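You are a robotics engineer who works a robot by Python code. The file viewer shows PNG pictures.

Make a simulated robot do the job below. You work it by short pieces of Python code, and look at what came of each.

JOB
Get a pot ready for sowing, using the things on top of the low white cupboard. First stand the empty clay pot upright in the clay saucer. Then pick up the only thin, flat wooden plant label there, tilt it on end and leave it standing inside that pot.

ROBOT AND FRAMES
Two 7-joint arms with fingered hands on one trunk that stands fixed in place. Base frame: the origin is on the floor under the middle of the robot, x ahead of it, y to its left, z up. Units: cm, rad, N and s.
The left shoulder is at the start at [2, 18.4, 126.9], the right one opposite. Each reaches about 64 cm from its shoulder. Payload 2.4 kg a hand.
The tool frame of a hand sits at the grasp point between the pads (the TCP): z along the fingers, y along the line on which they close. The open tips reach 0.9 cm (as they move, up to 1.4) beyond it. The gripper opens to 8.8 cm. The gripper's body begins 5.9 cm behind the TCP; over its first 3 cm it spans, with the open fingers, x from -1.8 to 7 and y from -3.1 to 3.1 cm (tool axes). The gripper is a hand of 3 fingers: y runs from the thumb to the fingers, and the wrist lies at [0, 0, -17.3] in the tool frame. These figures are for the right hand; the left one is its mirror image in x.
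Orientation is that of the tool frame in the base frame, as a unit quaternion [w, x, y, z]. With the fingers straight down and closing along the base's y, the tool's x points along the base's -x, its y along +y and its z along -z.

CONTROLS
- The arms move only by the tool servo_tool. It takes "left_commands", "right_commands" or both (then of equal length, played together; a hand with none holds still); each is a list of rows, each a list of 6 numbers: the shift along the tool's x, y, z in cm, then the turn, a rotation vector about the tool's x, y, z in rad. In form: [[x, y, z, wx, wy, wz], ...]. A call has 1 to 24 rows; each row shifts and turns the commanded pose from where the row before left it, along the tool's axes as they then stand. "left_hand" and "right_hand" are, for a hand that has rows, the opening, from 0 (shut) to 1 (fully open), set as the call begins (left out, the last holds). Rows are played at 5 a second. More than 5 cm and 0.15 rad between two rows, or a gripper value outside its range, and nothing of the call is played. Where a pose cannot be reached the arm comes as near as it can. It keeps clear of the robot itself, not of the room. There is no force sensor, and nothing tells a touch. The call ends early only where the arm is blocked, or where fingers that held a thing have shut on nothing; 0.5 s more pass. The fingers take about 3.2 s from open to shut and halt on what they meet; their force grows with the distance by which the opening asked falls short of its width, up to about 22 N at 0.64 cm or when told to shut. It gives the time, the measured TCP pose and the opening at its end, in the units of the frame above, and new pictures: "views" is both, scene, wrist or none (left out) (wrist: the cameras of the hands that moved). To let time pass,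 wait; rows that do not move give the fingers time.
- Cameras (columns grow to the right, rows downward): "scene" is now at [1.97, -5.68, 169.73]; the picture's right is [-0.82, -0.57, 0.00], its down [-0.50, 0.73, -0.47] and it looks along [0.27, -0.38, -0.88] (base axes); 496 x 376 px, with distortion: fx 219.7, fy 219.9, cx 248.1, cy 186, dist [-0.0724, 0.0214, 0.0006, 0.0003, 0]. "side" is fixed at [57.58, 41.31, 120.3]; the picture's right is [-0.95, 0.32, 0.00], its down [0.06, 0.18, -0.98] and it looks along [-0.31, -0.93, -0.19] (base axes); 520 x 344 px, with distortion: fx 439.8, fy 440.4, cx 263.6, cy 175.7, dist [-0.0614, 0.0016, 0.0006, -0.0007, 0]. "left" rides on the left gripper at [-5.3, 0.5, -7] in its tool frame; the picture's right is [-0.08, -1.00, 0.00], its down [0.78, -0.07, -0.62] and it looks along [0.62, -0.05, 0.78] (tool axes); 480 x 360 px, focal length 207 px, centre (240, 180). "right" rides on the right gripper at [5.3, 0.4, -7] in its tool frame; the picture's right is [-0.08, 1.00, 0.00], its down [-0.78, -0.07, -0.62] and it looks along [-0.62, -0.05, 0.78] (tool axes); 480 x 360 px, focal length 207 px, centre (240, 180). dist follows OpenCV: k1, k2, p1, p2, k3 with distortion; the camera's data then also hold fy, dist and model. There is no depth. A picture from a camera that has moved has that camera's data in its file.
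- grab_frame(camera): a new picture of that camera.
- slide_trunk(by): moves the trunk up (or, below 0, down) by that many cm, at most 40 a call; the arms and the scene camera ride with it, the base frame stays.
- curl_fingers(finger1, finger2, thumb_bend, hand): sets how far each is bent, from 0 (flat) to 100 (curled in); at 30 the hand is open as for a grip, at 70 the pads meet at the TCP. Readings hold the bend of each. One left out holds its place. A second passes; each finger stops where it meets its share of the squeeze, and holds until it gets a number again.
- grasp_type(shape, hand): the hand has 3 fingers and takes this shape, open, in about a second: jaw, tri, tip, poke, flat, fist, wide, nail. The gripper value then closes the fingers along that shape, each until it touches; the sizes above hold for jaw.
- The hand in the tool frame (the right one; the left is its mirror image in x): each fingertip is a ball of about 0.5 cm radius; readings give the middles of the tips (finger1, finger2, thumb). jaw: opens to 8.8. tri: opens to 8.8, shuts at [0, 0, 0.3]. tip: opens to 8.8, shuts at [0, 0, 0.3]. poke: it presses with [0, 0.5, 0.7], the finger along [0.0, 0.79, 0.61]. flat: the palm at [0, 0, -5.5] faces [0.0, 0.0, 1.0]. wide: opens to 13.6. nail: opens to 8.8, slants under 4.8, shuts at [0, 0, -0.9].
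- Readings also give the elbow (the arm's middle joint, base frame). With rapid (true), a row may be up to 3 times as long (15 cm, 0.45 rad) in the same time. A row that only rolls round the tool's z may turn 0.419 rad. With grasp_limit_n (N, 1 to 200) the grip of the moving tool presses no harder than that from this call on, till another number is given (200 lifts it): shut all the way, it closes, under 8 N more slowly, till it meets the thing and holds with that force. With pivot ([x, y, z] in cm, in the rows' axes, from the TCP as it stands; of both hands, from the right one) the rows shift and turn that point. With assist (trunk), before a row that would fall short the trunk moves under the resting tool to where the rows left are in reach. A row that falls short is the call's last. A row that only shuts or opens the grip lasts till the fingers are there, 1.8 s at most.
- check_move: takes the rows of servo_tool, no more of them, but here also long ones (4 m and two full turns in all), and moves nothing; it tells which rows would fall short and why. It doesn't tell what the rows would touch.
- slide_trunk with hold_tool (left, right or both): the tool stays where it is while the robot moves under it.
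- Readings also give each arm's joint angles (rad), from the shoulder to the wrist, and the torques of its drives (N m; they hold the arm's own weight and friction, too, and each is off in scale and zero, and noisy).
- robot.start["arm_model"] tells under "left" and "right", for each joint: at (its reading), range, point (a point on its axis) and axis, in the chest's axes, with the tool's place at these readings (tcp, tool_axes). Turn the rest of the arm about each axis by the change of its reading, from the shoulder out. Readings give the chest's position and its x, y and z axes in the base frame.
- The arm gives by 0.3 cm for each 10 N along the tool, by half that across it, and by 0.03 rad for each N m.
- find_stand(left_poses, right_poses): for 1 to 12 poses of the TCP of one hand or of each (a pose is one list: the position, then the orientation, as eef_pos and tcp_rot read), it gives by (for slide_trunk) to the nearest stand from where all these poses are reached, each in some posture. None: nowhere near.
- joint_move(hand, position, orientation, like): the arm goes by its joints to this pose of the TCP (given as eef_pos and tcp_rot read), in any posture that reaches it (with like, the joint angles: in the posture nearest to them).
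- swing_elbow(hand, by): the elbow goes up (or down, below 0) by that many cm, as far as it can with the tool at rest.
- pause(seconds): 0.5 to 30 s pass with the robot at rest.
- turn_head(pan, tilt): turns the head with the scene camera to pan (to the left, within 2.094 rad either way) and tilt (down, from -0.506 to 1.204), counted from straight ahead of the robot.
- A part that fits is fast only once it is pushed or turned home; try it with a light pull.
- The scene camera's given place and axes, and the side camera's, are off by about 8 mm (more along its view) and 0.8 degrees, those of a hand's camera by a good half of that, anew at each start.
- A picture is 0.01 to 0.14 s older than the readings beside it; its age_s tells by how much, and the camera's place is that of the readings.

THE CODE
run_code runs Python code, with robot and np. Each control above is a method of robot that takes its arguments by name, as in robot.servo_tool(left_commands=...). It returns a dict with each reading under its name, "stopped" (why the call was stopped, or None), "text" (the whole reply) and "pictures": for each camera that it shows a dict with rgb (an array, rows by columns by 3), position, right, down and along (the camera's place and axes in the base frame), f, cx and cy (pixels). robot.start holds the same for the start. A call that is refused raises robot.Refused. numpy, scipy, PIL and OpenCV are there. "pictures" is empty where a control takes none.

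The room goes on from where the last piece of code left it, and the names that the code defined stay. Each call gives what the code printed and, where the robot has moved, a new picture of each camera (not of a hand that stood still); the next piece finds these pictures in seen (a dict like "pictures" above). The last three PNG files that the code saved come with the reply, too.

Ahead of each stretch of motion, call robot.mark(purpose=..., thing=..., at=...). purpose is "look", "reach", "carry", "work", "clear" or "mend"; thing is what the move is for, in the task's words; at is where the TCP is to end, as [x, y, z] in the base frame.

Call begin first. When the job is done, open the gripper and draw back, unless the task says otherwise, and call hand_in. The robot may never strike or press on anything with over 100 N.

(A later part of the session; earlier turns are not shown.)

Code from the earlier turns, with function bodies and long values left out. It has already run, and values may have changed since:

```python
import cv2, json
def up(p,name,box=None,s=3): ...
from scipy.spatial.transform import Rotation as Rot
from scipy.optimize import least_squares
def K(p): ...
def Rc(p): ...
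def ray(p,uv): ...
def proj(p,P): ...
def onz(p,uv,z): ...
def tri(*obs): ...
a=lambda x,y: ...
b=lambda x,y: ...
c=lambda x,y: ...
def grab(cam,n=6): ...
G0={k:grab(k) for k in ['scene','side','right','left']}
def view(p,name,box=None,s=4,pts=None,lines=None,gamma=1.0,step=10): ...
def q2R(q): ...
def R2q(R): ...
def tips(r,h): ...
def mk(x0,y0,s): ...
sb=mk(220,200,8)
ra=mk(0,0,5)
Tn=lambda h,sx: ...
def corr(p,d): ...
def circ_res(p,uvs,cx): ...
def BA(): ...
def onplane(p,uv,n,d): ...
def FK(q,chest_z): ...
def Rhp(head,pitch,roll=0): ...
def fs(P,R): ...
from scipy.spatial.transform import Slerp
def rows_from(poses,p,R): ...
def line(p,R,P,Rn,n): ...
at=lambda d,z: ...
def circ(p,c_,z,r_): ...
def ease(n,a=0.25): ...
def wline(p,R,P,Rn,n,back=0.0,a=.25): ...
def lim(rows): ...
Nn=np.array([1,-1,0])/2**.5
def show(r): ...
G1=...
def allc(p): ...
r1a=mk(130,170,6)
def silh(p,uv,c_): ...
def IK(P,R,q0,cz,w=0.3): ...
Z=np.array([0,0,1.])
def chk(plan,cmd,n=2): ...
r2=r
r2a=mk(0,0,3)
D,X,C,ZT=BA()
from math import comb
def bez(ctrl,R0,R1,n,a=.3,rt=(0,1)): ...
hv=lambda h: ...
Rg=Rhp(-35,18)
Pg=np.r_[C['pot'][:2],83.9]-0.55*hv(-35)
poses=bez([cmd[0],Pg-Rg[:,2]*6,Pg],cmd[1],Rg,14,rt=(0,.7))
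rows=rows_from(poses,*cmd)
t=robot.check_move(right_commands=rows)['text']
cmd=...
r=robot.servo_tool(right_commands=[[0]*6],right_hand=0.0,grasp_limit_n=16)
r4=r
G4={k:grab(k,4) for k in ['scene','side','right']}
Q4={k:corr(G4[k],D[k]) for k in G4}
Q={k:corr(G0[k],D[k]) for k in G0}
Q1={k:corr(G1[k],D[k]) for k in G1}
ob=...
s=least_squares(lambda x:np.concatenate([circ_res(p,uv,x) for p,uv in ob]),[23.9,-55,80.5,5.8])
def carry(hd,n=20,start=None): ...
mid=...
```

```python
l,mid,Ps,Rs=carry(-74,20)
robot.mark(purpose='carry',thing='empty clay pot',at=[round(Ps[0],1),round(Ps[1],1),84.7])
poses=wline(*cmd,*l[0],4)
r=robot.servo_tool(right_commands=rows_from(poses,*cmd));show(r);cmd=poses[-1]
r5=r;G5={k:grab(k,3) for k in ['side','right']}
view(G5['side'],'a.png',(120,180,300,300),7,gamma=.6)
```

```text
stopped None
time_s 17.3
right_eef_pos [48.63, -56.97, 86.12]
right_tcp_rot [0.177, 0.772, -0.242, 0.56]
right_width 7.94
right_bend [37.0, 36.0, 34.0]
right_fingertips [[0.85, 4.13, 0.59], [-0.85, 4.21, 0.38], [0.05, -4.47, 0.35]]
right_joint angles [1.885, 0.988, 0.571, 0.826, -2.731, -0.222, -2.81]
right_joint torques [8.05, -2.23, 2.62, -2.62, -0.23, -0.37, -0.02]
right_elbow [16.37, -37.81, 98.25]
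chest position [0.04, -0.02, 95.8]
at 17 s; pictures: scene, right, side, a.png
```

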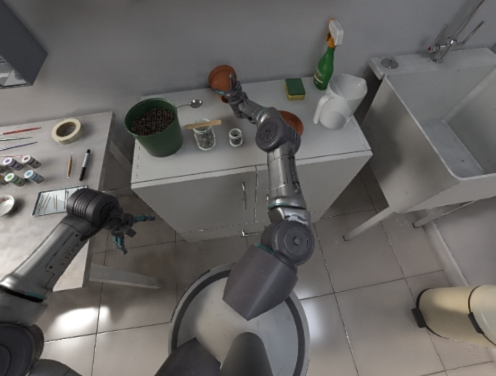

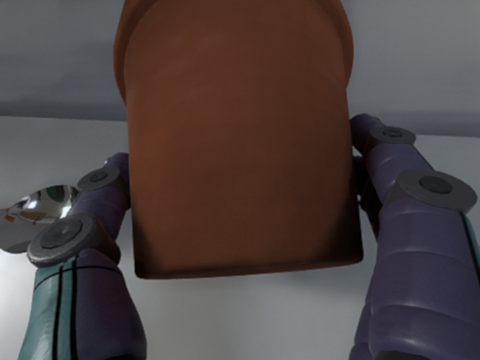

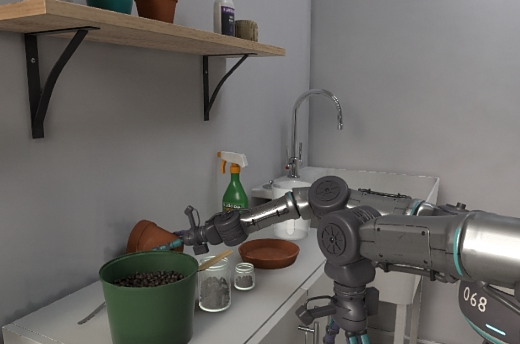

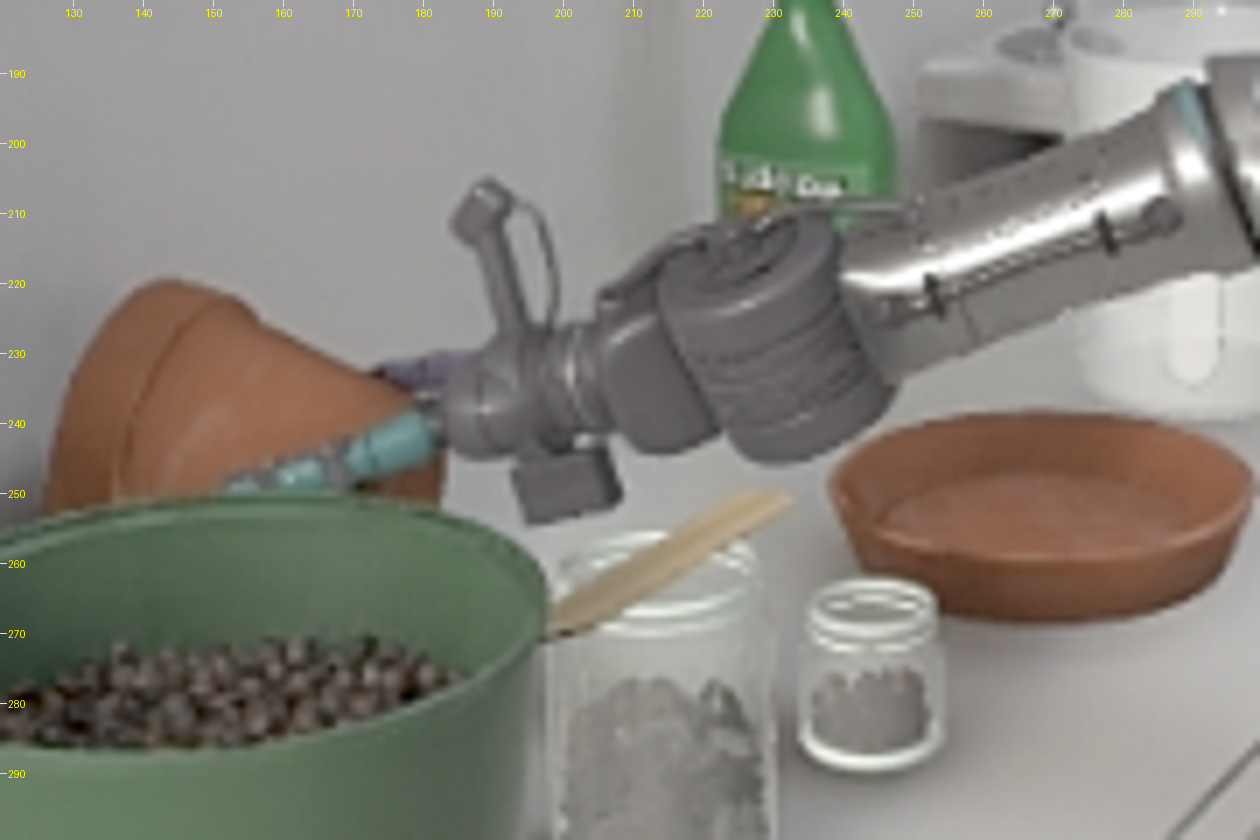

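```python
G5={k:grab(k,4) for k in ['side','right','scene']};Q5={k:corr(G5[k],D[k]) for k in G5}
view(G5['right'],'a.png',None,3,proj(Q5['right'],tips(r5,'right')),gamma=.6,step=20)
view(G5['scene'],'b.png',(180,50,280,130),12,proj(Q5['scene'],tips(r5,'right')),gamma=.6)
view(G5['side'],'c.png',(110,200,220,270),12,proj(Q5['side'],tips(r5,'right')),gamma=.6)
print(robot.grab_frame(camera='right')['text'])
```

```text
taken
at 17 s; pictures: a.png, b.png, c.png
```

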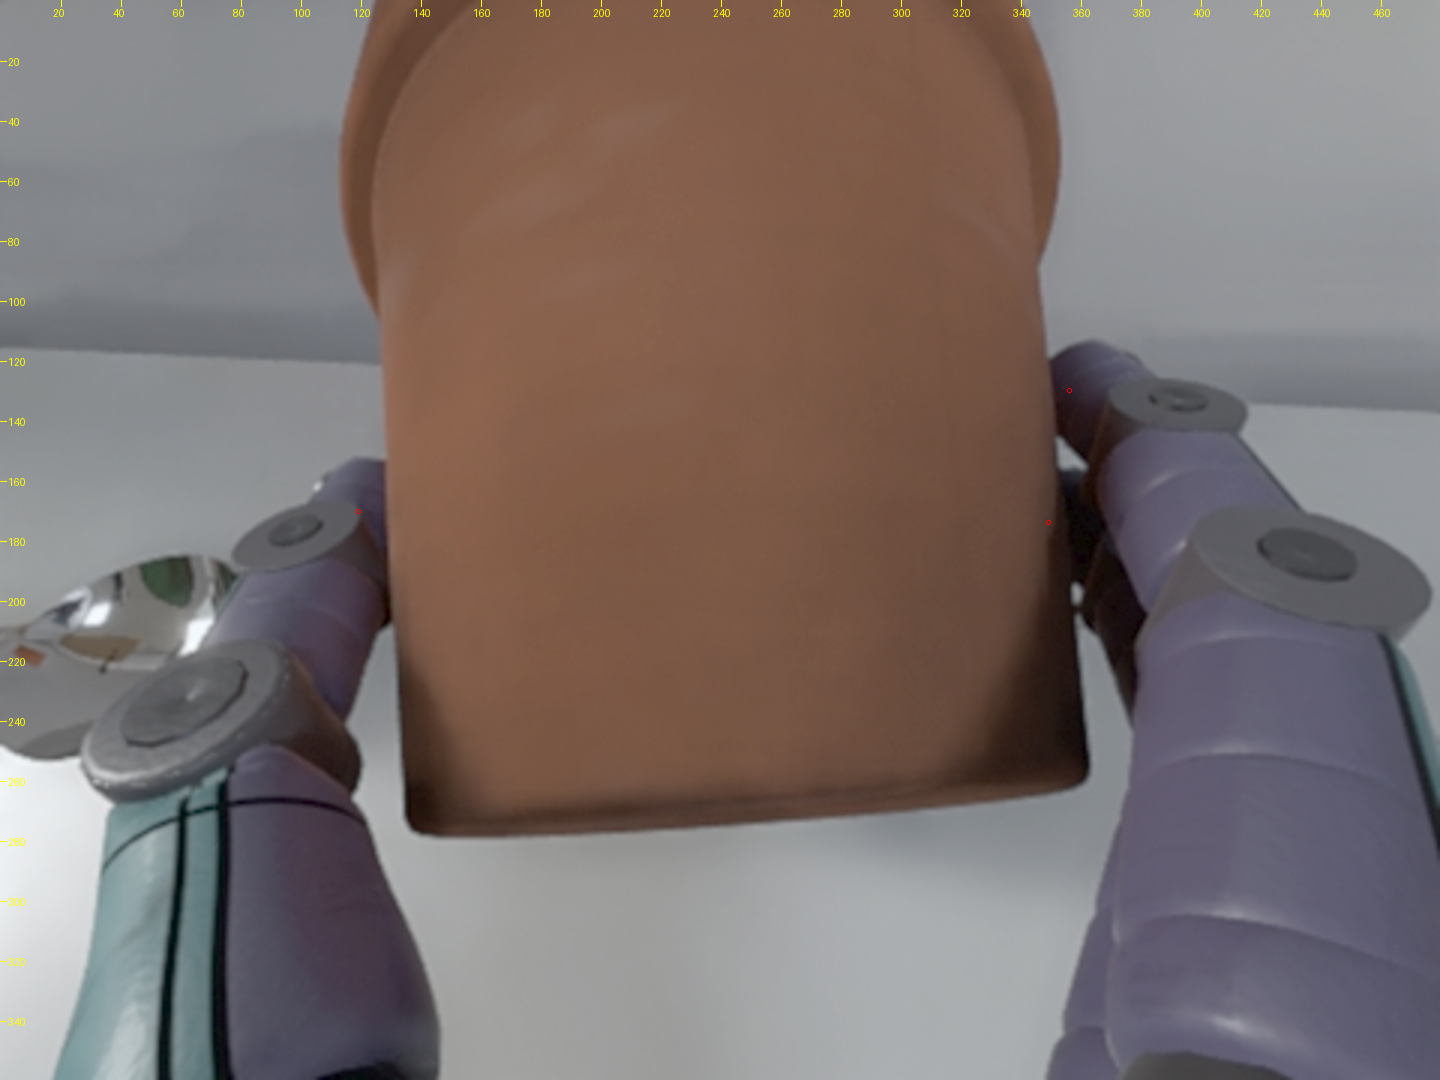

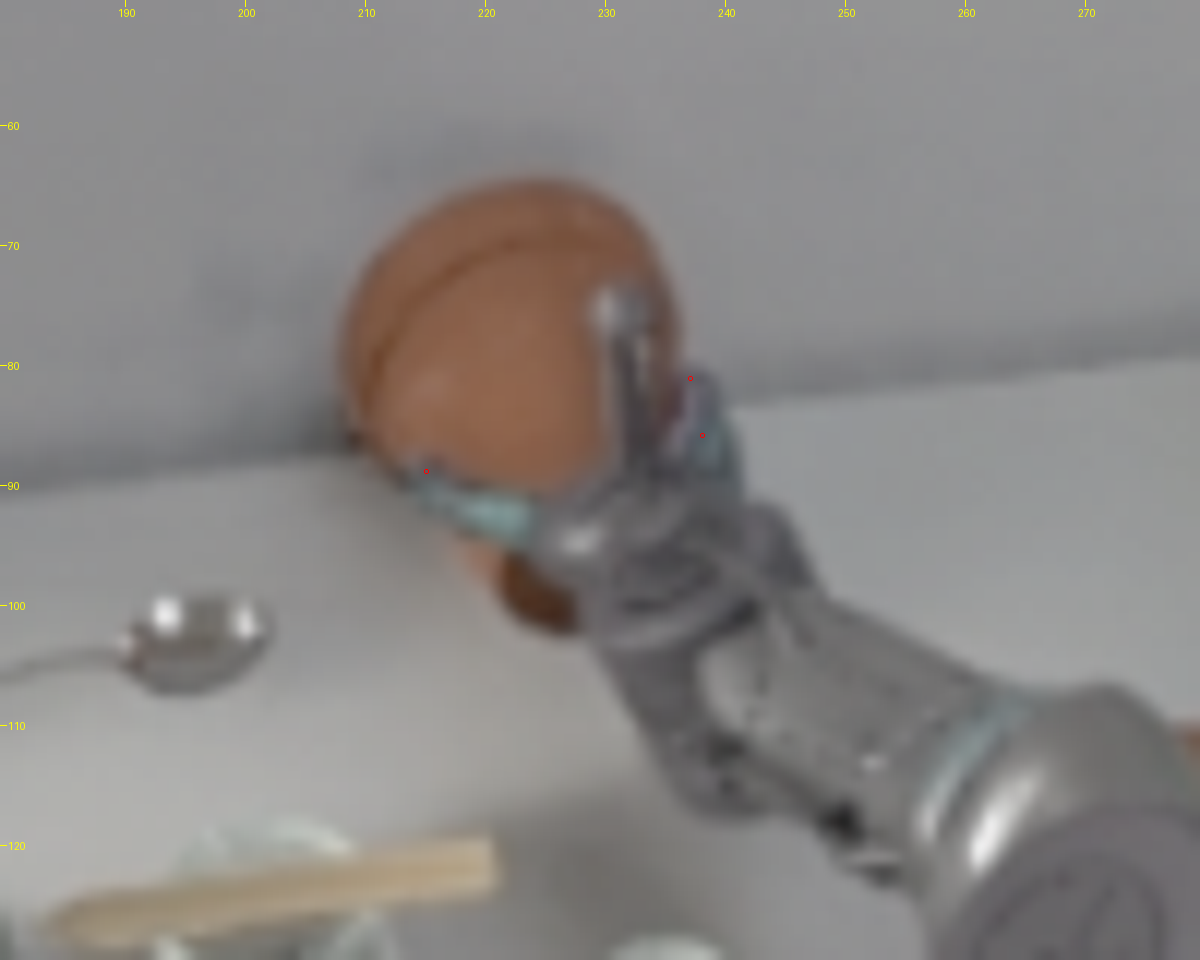

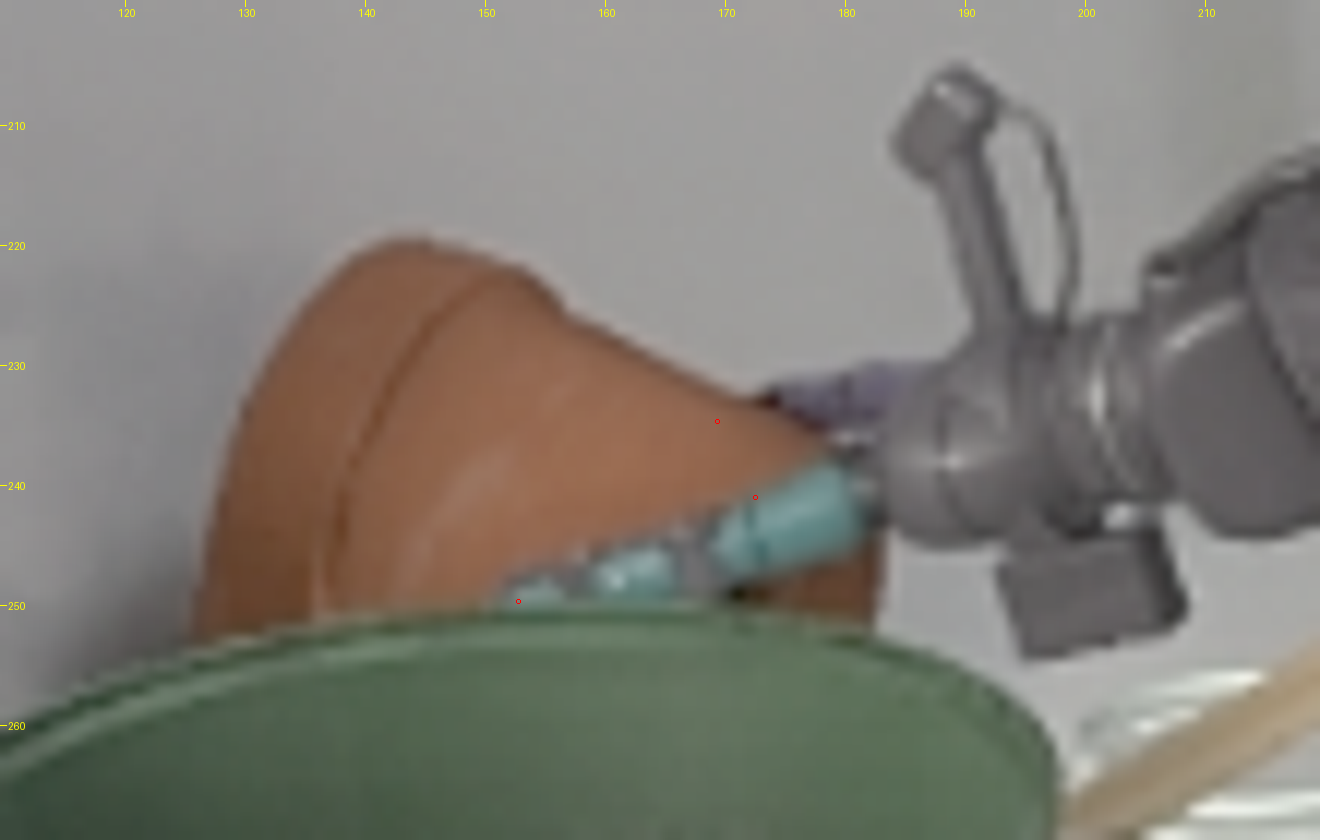

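```python
def ring(b,ax,h,r_,n=90):
    e1=np.cross(ax,[0.3,1,0.1]);e1/=np.linalg.norm(e1);e2=np.cross(ax,e1);th=np.linspace(0,2*np.pi,n)[:,None]
    return b+ax*h+r_*(np.cos(th)*e1+np.sin(th)*e2)
PARTS={'body':[(0.05,3.45),(7.6,4.9)],'collar':[(7.65,5.33),(10.25,5.42)]}
def hull(p,b,ax,part):
    pts=proj(p,np.vstack([ring(b,ax,*q) for q in PARTS[part]]));return pts[cv2.convexHull(pts.astype(np.float32),returnPoints=False)[:,0]]
def polyd(H,uv):
    A=H;B=np.roll(H,-1,0)-A;w=np.array(uv)-A;bb=(B*B).sum(1)+1e-12;t=np.clip((w*B).sum(1)/bb,0,1);e=w-t[:,None]*B;i=np.argmin((e*e).sum(1))
    return np.linalg.norm(e[i])*np.sign(cv2.pointPolygonTest(H.astype(np.float32),(float(uv[0]),float(uv[1])),False))
axf=lambda t,h:np.array([np.sin(t)*np.cos(h),np.sin(t)*np.sin(h),np.cos(t)])
def fitpot(ob,x0):
    def f(x):
        ax=axf(x[3],x[4]);o=[]
        for p,part,uvs,sg in ob:
            H=hull(p,x[:3],ax,part);o+=[polyd(H,uv)/sg for uv in uvs]
        return np.array(o)
    s=least_squares(f,x0,diff_step=1e-4,x_scale=[1,1,1,.1,.1]);x=s.x;ax=axf(x[3],x[4])
    al=np.vstack([ring(x[:3],ax,*q) for v in PARTS.values() for q in v])
    print('base',x[:3].round(2),'tilt',np.degrees(x[3]).round(1),'head',np.degrees(x[4]).round(1),'rms',np.sqrt(np.mean(s.fun**2)).round(2),'lowest',al[np.argmin(al[:,2])].round(2),'max normal',(al@Nn).max().round(2));return x[:3],ax
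m1=mk(180,50,12);m2=mk(110,200,12)
ob=[(Q5['right'],'body',[r2a(*q) for q in [(381,350),(388,560),(404,800),(500,837),(750,823),(1040,792),(1088,750),(1060,480),(1042,290)]],3),
(Q5['right'],'collar',[r2a(*q) for q in [(372,10),(340,170),(360,270),(1024,10),(1061,150),(1048,235)]],3),
(Q5['side'],'collar',[m2(*q) for q in [(194,620),(215,500),(260,375),(340,268),(410,235),(510,265)]],.7),
(Q5['side'],'body',[m2(*q) for q in [(600,328),(720,388)]],.7),
(Q5['scene'],'collar',[m1(*q) for q in [(336,360),(375,260),(460,195),(550,176),(640,220),(680,310)]],1)]
pb,pax=fitpot(ob,[46,-55,84.5,1.2,-.6])
p5=np.array(r5['right_eef_pos']);R5=q2R(r5['right_tcp_rot'])
for t in tips(r5,'right'):
    w=t-pb;h=w@pax;rad=w-h*pax;upv=np.cross(R5[:,1],pax);print('tip h',h.round(2),'r',np.linalg.norm(rad).round(2),'off',(rad@upv).round(2),upv.round(2))
print('bracket foot',tri((Q1['right'],(102,80)),(Q['scene'],(169,88)),(Q['side'],(38,138)))[0]@Nn)
print('bracket foot2',tri((Q['scene'],(304,72.5)),(Q['side'],(206,121)))[0]@Nn)
```

```text
base [ 45.86 -55.32  84.27] tilt 81.3 head -32.7 rms 0.68 lowest [ 52.99 -59.68  80.15] max normal 82.85
tip h 4.22 r 4.46 off 1.84 [-0.12  0.09  0.99]
tip h 3.27 r 4.13 off 0.42 [-0.12  0.09  0.99]
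tip h 3.97 r 4.72 off 1.24 [-0.12  0.09  0.99]
bracket foot 84.65482384365346
bracket foot2 84.98009296299928
at 17 s; pictures: none, as the robot has not moved
```

```python
Gp=np.array([38.6,-52.0,84.3])
sh_=np.r_[(Gp-(pb+5*pax))[:2],-0.7];Pd=cmd[0]+sh_;print(Pd)
for pit in [75,70]:
  for hd in [-68,-74,-82]:
    Rt=Rhp(-33,pit);Rs=Rhp(hd,16);Pt=Gp-.75*Rt[:,2]
    pl=line(*cmd,Pd,Rg,3)+line(Pd,Rg,Pt,Rt,6)+[(Pt+2*Z,Rt)]
    Rm=Rhp(-45,25);Pm=Gp+np.array([-1,-1.5,6.5])
    pl+=line(*pl[-1],Pm,Rm,7)
    Pe=np.r_[C['saucer'][:2],86.3]+1.0*hv(hd)
    pl+=line(*pl[-1],Pe+4.5*Z,Rs,6)+[(Pe,Rs)]
    print(pit,hd,robot.check_move(right_commands=rows_from(pl,*cmd))['text'].split('\n')[0])
q=np.array(r5['right_joint angles'])
for i,(P,R) in enumerate(pl):
    q,e=IK(P,R,q,95.8);print(i+1,P.round(1),q.round(2),round(e,2))
```

```text
[ 37.21181761 -50.98378251  85.2       ]
75 -68 right hand would fall short: row 2, 3, 4 (row 2: joint 5, 7 at its end (1 is at the shoulder); short by 3.7 cm and 0.0 rad; another posture of the arm reaches the last pose; with assist the robot looks for a place from which the rows are in reach)
75 -74 right hand would fall short: row 2, 3, 4 (row 2: joint 5, 7 at its end (1 is at the shoulder); short by 3.7 cm and 0.0 rad; another posture of the arm reaches the last pose; with assist the robot looks for a place from which the rows are in reach)
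75 -82 right hand would fall short: row 2, 3, 4 (row 2: joint 5, 7 at its end (1 is at the shoulder); short by 3.7 cm and 0.0 rad; another posture of the arm reaches the last pose; with assist the robot looks for a place from which the rows are in reach)
70 -68 right hand would fall short: row 2, 3, 4 (row 2: joint 5, 7 at its end (1 is at the shoulder); short by 3.7 cm and 0.0 rad; another posture of the arm reaches the last pose; with assist the robot looks for a place from which the rows are in reach)
70 -74 right hand would fall short: row 2, 3, 4 (row 2: joint 5, 7 at its end (1 is at the shoulder); short by 3.7 cm and 0.0 rad; another posture of the arm reaches the last pose; with assist the robot looks for a place from which the rows are in reach)
70 -82 right hand would fall short: row 2, 3, 4 (row 2: joint 5, 7 at its end (1 is at the shoulder); short by 3.7 cm and 0.0 rad; another posture of the arm reaches the last pose; with assist the robot looks for a place from which the rows are in reach)
1 [ 44.8 -55.   85.7] [ 2.03  1.26  0.71  1.26 -2.85 -0.47 -2.99] 0.08
2 [ 41.  -53.   85.4] [ 2.59  1.36  0.18  1.56 -2.85 -0.61 -2.99] 0.84
3 [ 37.2 -51.   85.2] [ 2.96  1.26 -0.26  1.78 -2.85 -0.73 -2.86] 2.11
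4 [ 37.4 -51.1  85.2] [ 2.96  1.11 -0.39  1.78 -2.84 -0.56 -2.7 ] 0.01
5 [ 37.6 -51.3  85.1] [ 2.8   0.89 -0.41  1.69 -2.59 -0.32 -2.69] 0.01
6 [ 37.8 -51.4  85.1] [ 2.61  0.64 -0.53  1.56 -2.45  0.01 -2.53] 0.01
7 [ 38.  -51.6  85.1] [ 2.44  0.49 -0.66  1.39 -2.46  0.34 -2.32] 0.01
8 [ 38.2 -51.7  85. ] [ 2.3   0.46 -0.74  1.17 -2.52  0.64 -2.15] 0.01
9 [ 38.4 -51.9  85. ] [ 2.16  0.5  -0.77  0.87 -2.58  0.96 -2.01] 0.01
10 [ 38.4 -51.9  87. ] [ 2.18  0.5  -0.79  0.83 -2.59  1.02 -1.98] 0.0
11 [ 38.3 -52.1  87.5] [ 2.28  0.44 -0.8   1.04 -2.56  0.81 -2.04] 0.01
12 [ 38.2 -52.3  88.1] [ 2.37  0.41 -0.78  1.21 -2.53  0.6  -2.1 ] 0.0
13 [ 38.  -52.6  88.6] [ 2.45  0.41 -0.74  1.35 -2.5   0.4  -2.17] 0.0
14 [ 37.9 -52.8  89.2] [ 2.54  0.44 -0.68  1.46 -2.5   0.19 -2.23] 0.0
15 [ 37.8 -53.   89.7] [ 2.63  0.51 -0.61  1.56 -2.55 -0.04 -2.26] 0.0
16 [ 37.7 -53.3  90.3] [ 2.71  0.59 -0.54  1.64 -2.64 -0.25 -2.26] 0.0
17 [ 37.6 -53.5  90.8] [ 2.75  0.67 -0.5   1.7  -2.74 -0.44 -2.22] 0.0
18 [ 35.3 -53.9  90.8] [ 2.78  0.63 -0.54  1.79 -2.69 -0.56 -2.19] 0.0
19 [ 33.1 -54.3  90.8] [ 2.79  0.6  -0.57  1.86 -2.63 -0.67 -2.16] 0.0
20 [ 30.8 -54.8  90.8] [ 2.79  0.57 -0.6   1.92 -2.56 -0.76 -2.13] 0.0
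21 [ 28.5 -55.2  90.8] [ 2.79  0.55 -0.63  1.96 -2.5  -0.85 -2.1 ] 0.0
22 [ 26.3 -55.6  90.8] [ 2.78  0.54 -0.65  2.   -2.44 -0.93 -2.07] 0.0
23 [ 24.  -56.   90.8] [ 2.77  0.53 -0.67  2.02 -2.37 -0.99 -2.04] 0.0
24 [ 24.  -56.   86.3] [ 2.63  0.65 -0.61  2.   -2.45 -1.1  -1.93] 0.0
at 17 s; pictures: scene, side
```

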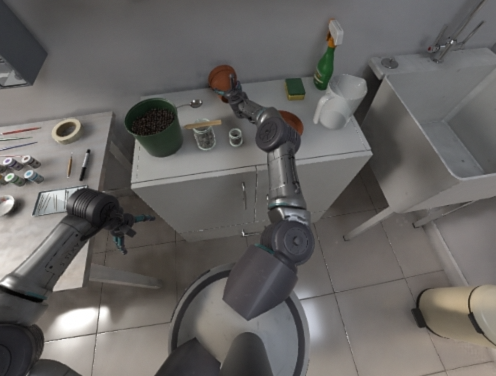

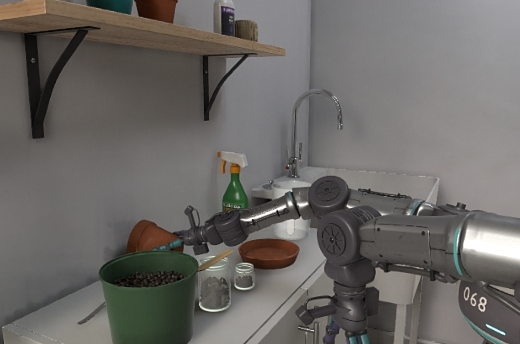

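```python
Gp=np.array([38.3,-53.3,84.3])
g_tool=Rg.T@(pb+5*pax-cmd[0])
for h1 in [-43,-46,-49]:
    Rd=Rhp(h1,19);Pd=np.r_[(Gp-Rd@g_tool)[:2],85.3]
    Rt=Rhp(h1+2,74);Rs=Rhp(-74,16);Pt=Gp-.75*Rt[:,2]
    pl=line(*cmd,Pd,Rd,6)+line(Pd,Rd,Pt,Rt,5)+[(Pt+2*Z,Rt)]
    Rm=Rhp(-52,25);Pm=Gp+np.array([-1,-1.,6.5])
    pl+=line(*pl[-1],Pm,Rm,6)
    Pe=np.r_[C['saucer'][:2],86.3]+1.0*hv(-74)
    pl+=line(*pl[-1],Pe+4.5*Z,Rs,5)+[(Pe,Rs)]
    print(h1,Pd.round(1),robot.check_move(right_commands=rows_from(pl,*cmd))['text'].split('\n')[0])
    q=np.array(r5['right_joint angles'])
    for i,(P,R) in enumerate(pl[:11]):
        q,e=IK(P,R,q,95.8)
        if i in (5,10): print(i+1,P.round(1),q.round(2),round(e,2),FK(q,95.8)[2][3].round(1))
```

```text
-43 [ 37.1 -52.1  85.3] right hand would fall short: row 4, 5, 6 (row 4: joint 5, 7 at its end (1 is at the shoulder); short by 1.3 cm and 0.017 rad; another posture of the arm reaches the last pose; with assist the robot looks for a place from which the rows are in reach)
6 [ 37.1 -52.1  85.3] [ 2.96  1.3  -0.23  1.79 -2.85 -0.85 -2.85] 0.82 [  5.5 -41.6 101.1]
11 [ 38.1 -53.2  85. ] [ 1.96  0.56 -0.94  0.55 -2.39  1.2  -1.82] 0.03 [ 20.3 -32.9 101.7]
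-46 [ 37.1 -52.   85.3] right hand would fall short: row 6 (row 6: joint 5, 7 at its end (1 is at the shoulder); short by 2.1 cm and 0.035 rad; another posture of the arm reaches the last pose; with assist the robot looks for a place from which the rows are in reach)
6 [ 37.1 -52.   85.3] [ 2.89  1.31 -0.16  1.8  -2.85 -0.92 -2.83] 0.51 [  5.9 -41.6 100.8]
11 [ 38.2 -53.2  85. ] [ 1.95  0.55 -0.96  0.55 -2.38  1.21 -1.76] 0.03 [ 20.4 -32.8 101.6]
-49 [ 37.2 -52.   85.3] every row is in reach
6 [ 37.2 -52.   85.3] [ 2.73  1.16 -0.15  1.8  -2.85 -0.95 -2.6 ] 0.08 [  8.  -40.5 103.3]
11 [ 38.2 -53.1  85. ] [ 1.95  0.54 -0.97  0.55 -2.38  1.21 -1.71] 0.03 [ 20.5 -32.6 101.6]
at 17 s; pictures: scene, side
```

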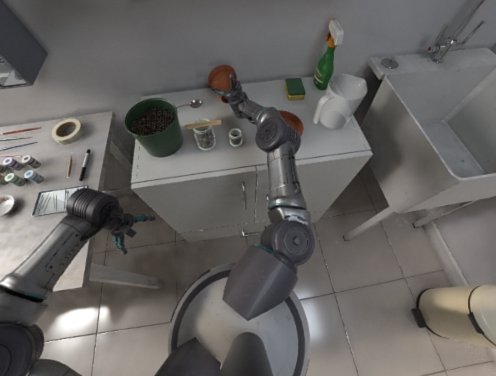

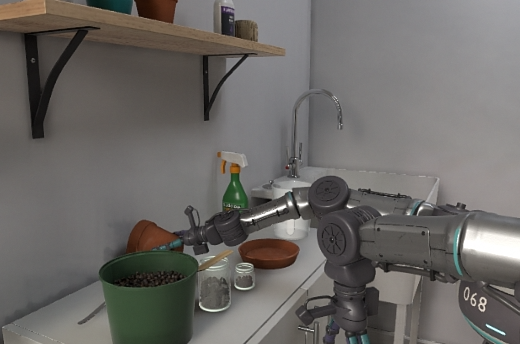

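```python
Rd=Rhp(-49,19);Pd=np.r_[(Gp-Rd@g_tool)[:2],85.35]
poses=wline(*cmd,Pd,Rd,16);rows=rows_from(poses,*cmd)
t=robot.check_move(right_commands=rows)['text'];print(t)
def look(n=4,cams=('scene','side','right')):
    G={k:grab(k,n) for k in cams};return {k:corr(G[k],D[k]) for k in G}
if t.startswith('every'):
    robot.mark(purpose='mend',thing='empty clay pot',at=Pd.round(1).tolist())
    r=robot.servo_tool(right_commands=rows);show(r)
    pb6=Pd+Rd@Rg.T@(pb-cmd[0]);pax6=Rd@Rg.T@pax
    cmd=poses[-1];r6=r;Q6=look()
    hl=lambda p,b_,a_:[np.vstack([hull(p,b_,a_,k),hull(p,b_,a_,k)[:1]]) for k in PARTS]
    view(Q6['right'],'a.png',None,3,proj(Q6['right'],tips(r,'right')),hl(Q6['right'],pb6,pax6),gamma=.6,step=20)
    view(Q6['scene'],'b.png',(190,60,310,160),10,proj(Q6['scene'],tips(r,'right')),gamma=.6)
    view(Q6['side'],'c.png',(150,190,300,300),9,proj(Q6['side'],tips(r,'right')),gamma=.6)
```

```text
every row is in reach
right fingertips at the last pose, as now bent (base frame): [[34.7, -55.3, 86.0], [34.2, -54.8, 84.6], [40.9, -49.3, 85.3]]
stopped None
time_s 20.9
right_eef_pos [37.33, -51.9, 85.77]
right_tcp_rot [0.239, 0.738, -0.336, 0.534]
right_width 7.14
right_bend [40.0, 39.0, 38.0]
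right_fingertips [[0.81, 3.84, 0.58], [-0.73, 4.04, 0.37], [-0.01, -4.29, 0.35]]
right_joint angles [2.749, 1.138, -0.169, 1.805, -2.864, -0.949, -2.574]
right_joint torques [1.11, -3.6, -0.43, 0.7, 1.05, 0.27, -0.16]
right_elbow [8.26, -40.37, 103.9]
chest position [0.04, 0.02, 95.72]
at 21 s; pictures: scene, right, side, a.png, b.png, c.png
```

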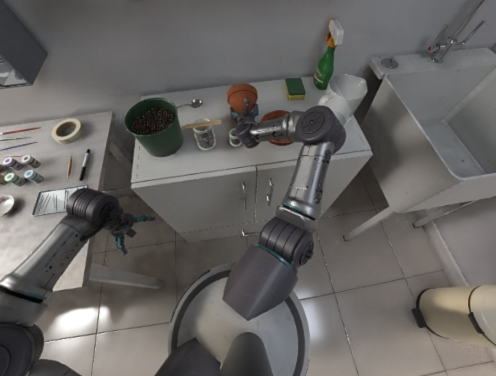

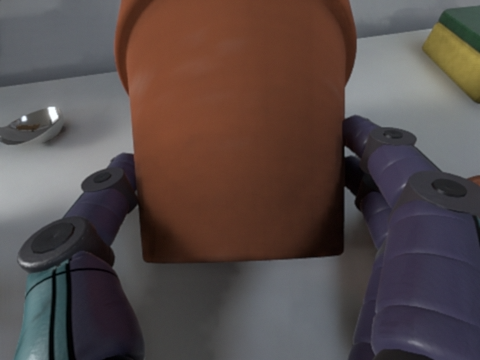

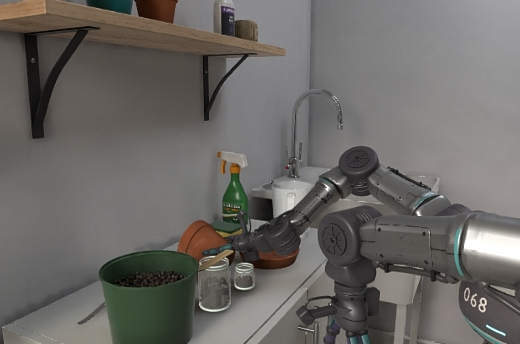

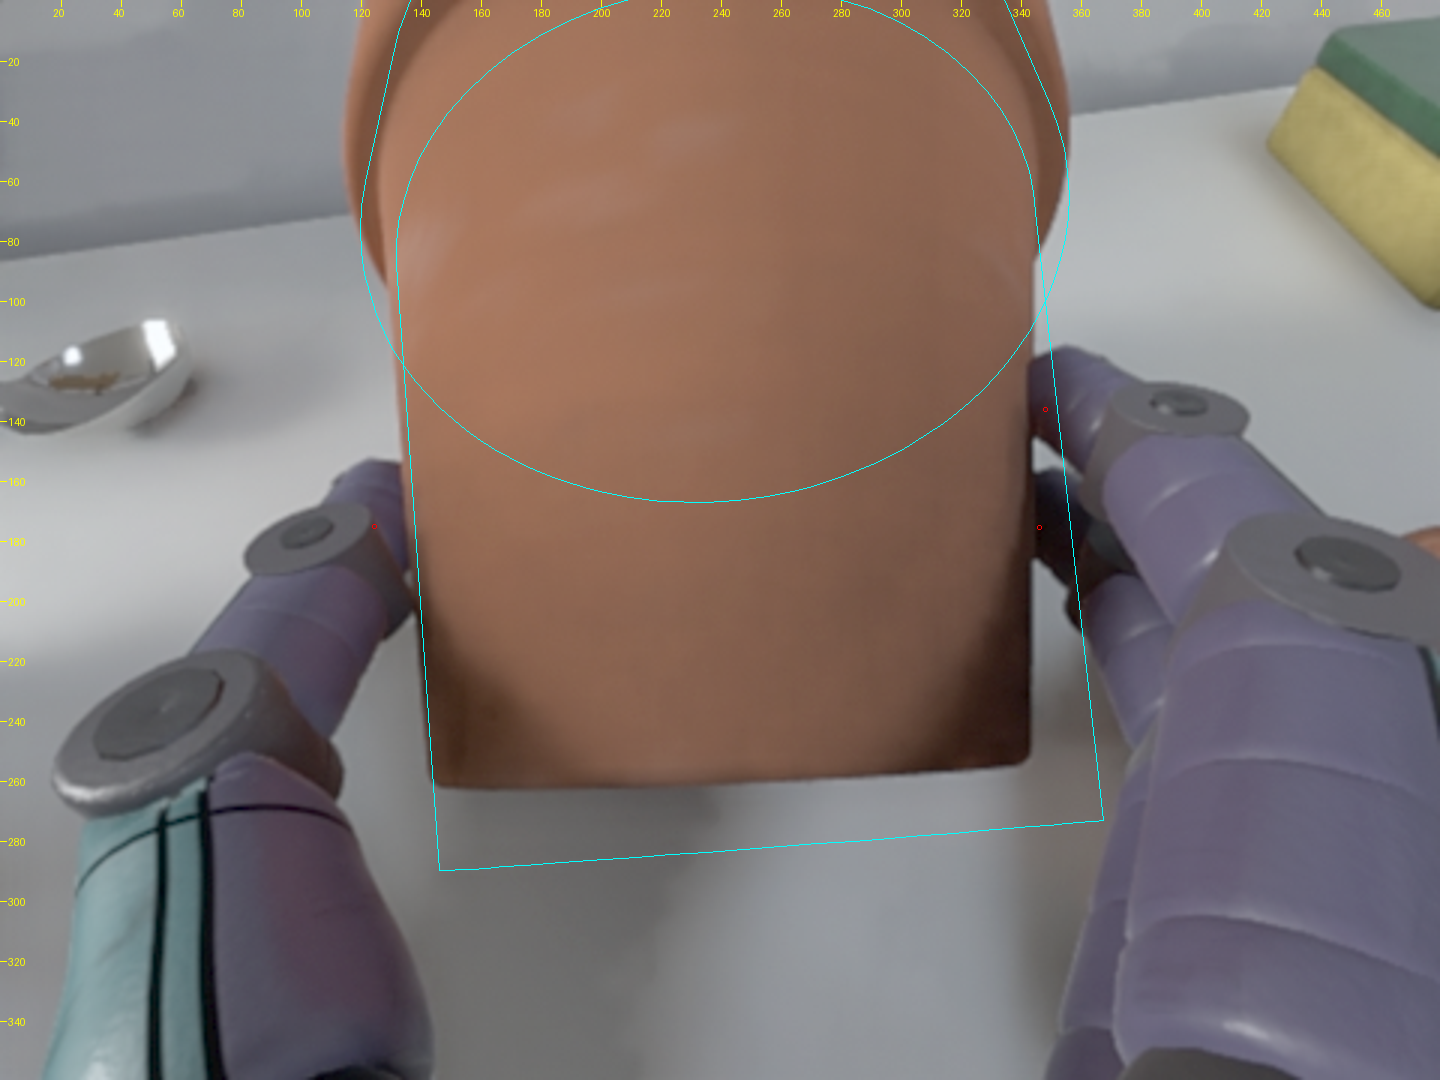

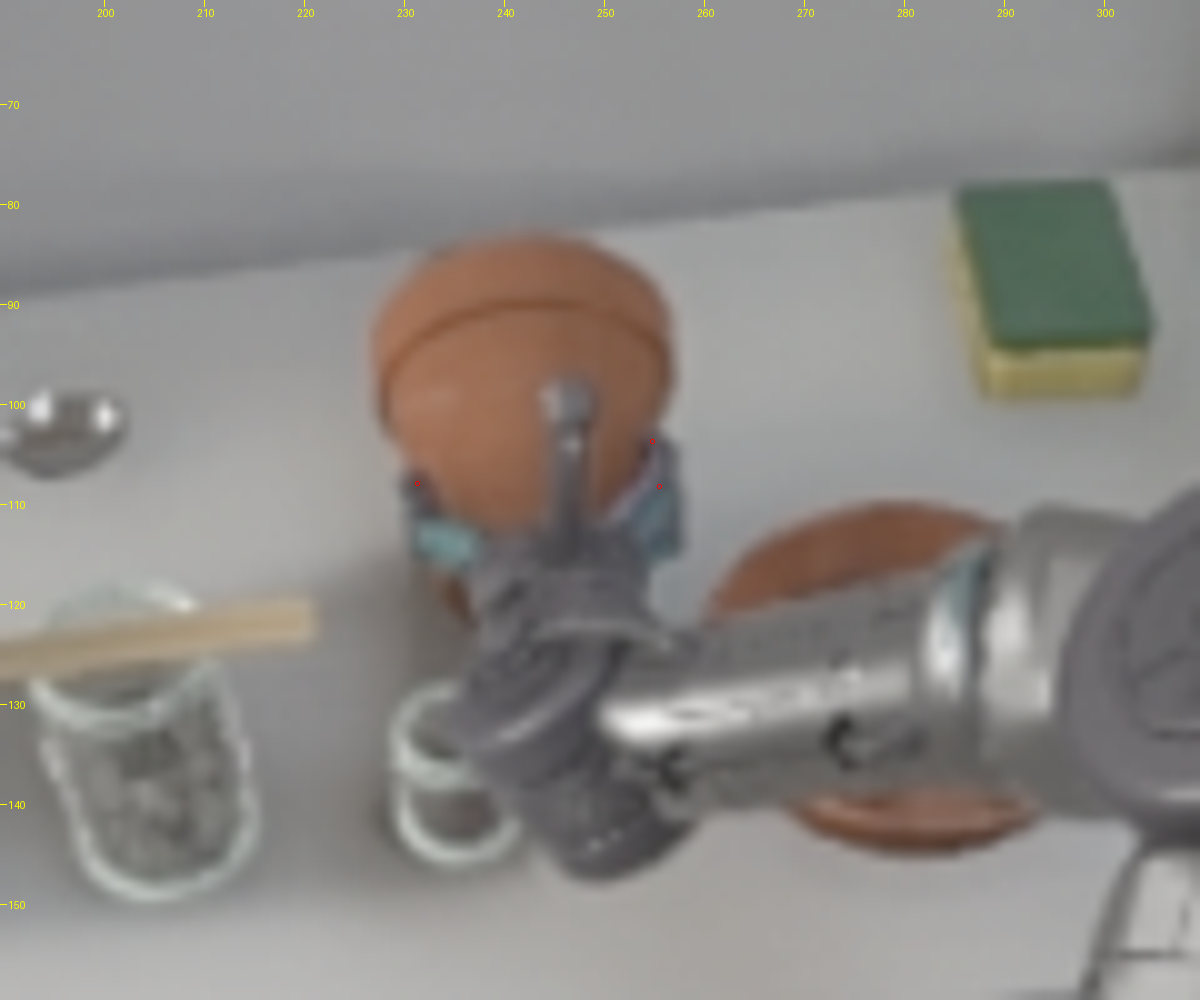

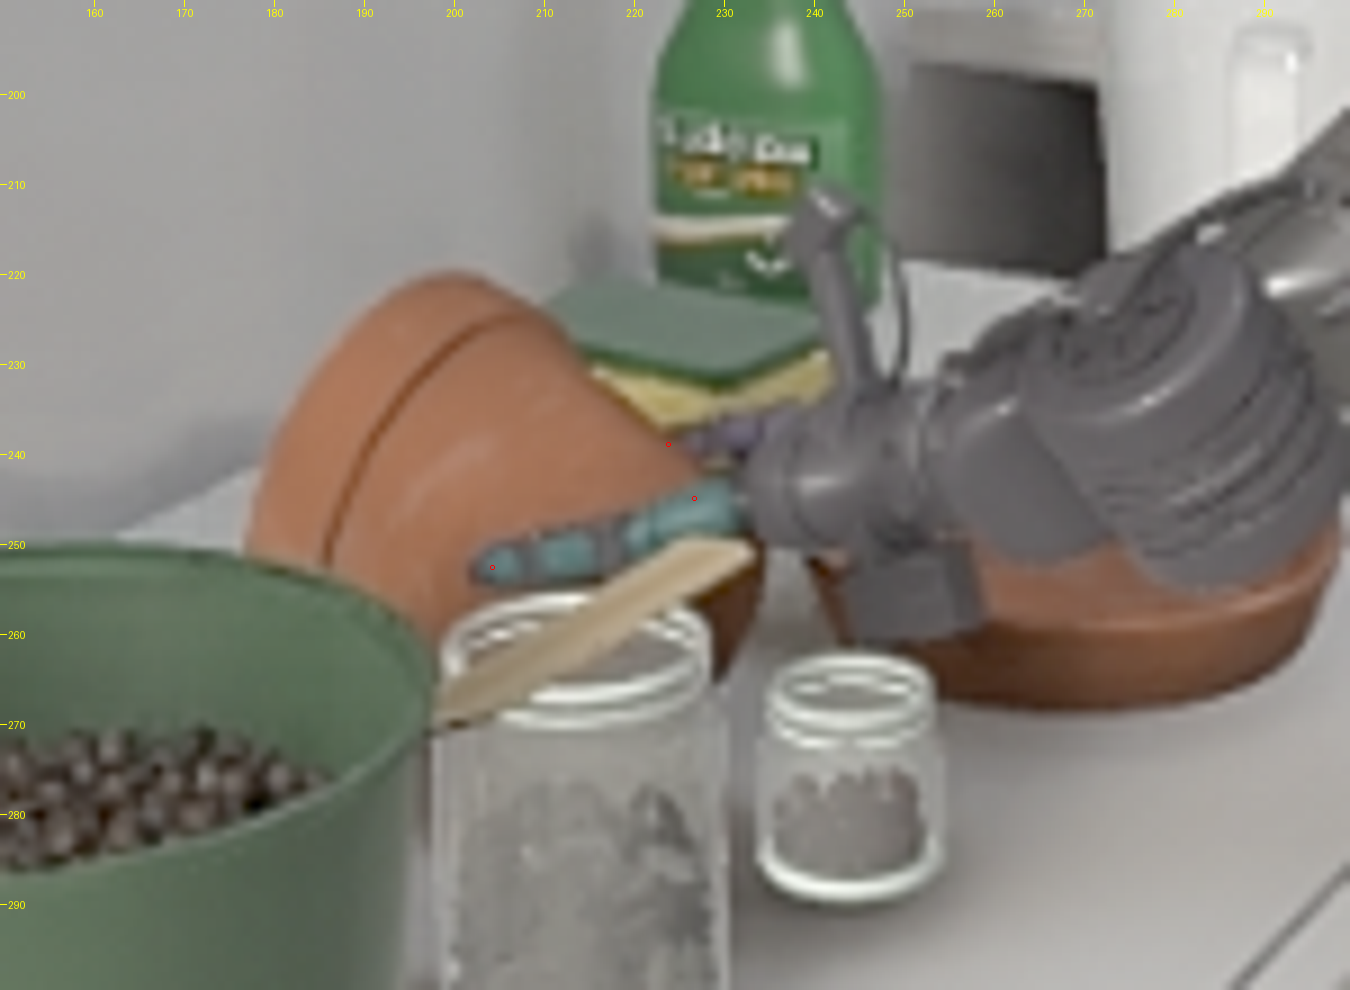

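```python
m1=mk(190,60,10);m2=mk(150,190,9)
ob=[(Q6['right'],'body',[r2a(*q) for q in [(392,340),(402,450),(428,750),(500,790),(750,782),(1000,767),(1031,720),(1032,620),(1033,290)]],3),
(Q6['right'],'collar',[r2a(*q) for q in [(360,10),(344,140),(365,245),(1050,10),(1071,125),(1055,220)]],3),
(Q6['side'],'collar',[m2(*q) for q in [(245,530),(272,440),(335,345),(400,287),(455,270),(530,305)]],.7),
(Q6['side'],'body',[m2(*q) for q in [(620,400),(690,462),(762,580),(730,665)]],.7),
(Q6['scene'],'collar',[m1(*q) for q in [(371,360),(395,290),(460,245),(540,231),(625,258),(672,320)]],1)]
pb,pax=fitpot(ob,[35,-50,83.5,1.3,-.8])
p6=np.array(r6['right_eef_pos']);R6=q2R(r6['right_tcp_rot'])
for t in tips(r6,'right'):
    w=t-pb;h=w@pax;rad=w-h*pax;upv=np.cross(R6[:,1],pax);print('tip h',h.round(2),'r',np.linalg.norm(rad).round(2),'off',(rad@upv).round(2),upv.round(2))
for k,v in PARTS.items():
    for q in v: print(k,q,ring(pb,pax,*q)[:,2].min().round(2))
print(Rot.from_matrix(cmd[1].T@R6).as_rotvec(),p6-cmd[0])
```

```text
base [ 35.72 -50.06  83.39] tilt 76.1 head -48.8 rms 0.89 lowest [ 36.32 -50.7   80.05] max normal 71.94
tip h 3.87 r 4.37 off 2.1 [-0.16  0.18  0.97]
tip h 2.87 r 4.13 off 0.91 [-0.16  0.18  0.97]
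tip h 3.23 r 4.56 off 1.53 [-0.16  0.18  0.97]
body (0.05, 3.45) 80.05
body (7.6, 4.9) 80.46
collar (7.65, 5.33) 80.06
collar (10.25, 5.42) 80.59
[0.00680184 0.01079619 0.00412293] [0.12082444 0.08995999 0.42      ]
at 21 s; pictures: none, as the robot has not moved
```

```python
Gp=pb+5.2*pax;print(Gp)
Rt=Rhp(-48.8,71)
g0=cmd[1].T@(Gp-cmd[0]);g1=np.array([0,0,0.9])
sl=Slerp([0,1],Rot.from_matrix([cmd[1],Rt]))
poses=[(cmd[0]+Z*.1*i,cmd[1]) for i in (1,2,3,4)]
g0=cmd[1].T@(Gp-poses[-1][0])
for t in ease(15,.3):
    R=sl(min(t,1)).as_matrix();poses.append((Gp-R@(g0+(g1-g0)*t**2),R))
rows=rows_from(poses,*cmd);print(lim(rows),g0,poses[-1][0])
t=robot.check_move(right_commands=rows)['text'];print(t)
if t.startswith('every'):
    robot.mark(purpose='mend',thing='empty clay pot',at=poses[-1][0].round(1).tolist())
    r=robot.servo_tool(right_commands=rows,right_hand=0.82);show(r)
    cmd=poses[-1];r7=r;Q7=look()
    view(Q7['right'],'a.png',None,3,proj(Q7['right'],tips(r,'right')),gamma=.6,step=20)
    view(Q7['scene'],'b.png',(190,60,310,160),10,proj(Q7['scene'],tips(r,'right')),hl(Q7['scene'],pb,pax),gamma=.6)
    view(Q7['side'],'c.png',(150,170,300,290),9,proj(Q7['side'],tips(r,'right')),hl(Q7['side'],pb,pax),gamma=.6)
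```

```text
[ 39.0460317  -53.86100513  84.64085225]
(np.float64(0.28), np.float64(0.077), 19) [-0.19664877 -0.15877686  2.83569715] [ 38.85302822 -53.64053903  85.49181897]
every row is in reach
right fingertips at the last pose, as now bent (base frame): [[36.7, -56.8, 85.4], [35.5, -55.8, 84.9], [42.2, -50.8, 85.3]]
stopped None
time_s 26.4
right_eef_pos [38.99, -53.49, 85.67]
right_tcp_rot [0.068, 0.897, -0.409, 0.152]
right_width 11.16
right_bend [13.0, 14.0, 0.0]
right_fingertips [[0.81, 6.11, -0.37], [-0.83, 6.08, -0.37], [-0.03, -6.09, -0.56]]
right_joint angles [1.916, 0.51, -1.096, 0.55, -2.234, 1.189, -1.691]
right_joint torques [6.46, -1.92, -1.05, -1.66, 0.1, -0.04, 0.02]
right_elbow [21.15, -32.08, 101.32]
chest position [0.04, -0.01, 95.78]
at 26 s; pictures: scene, right, side, a.png, b.png, c.png
```

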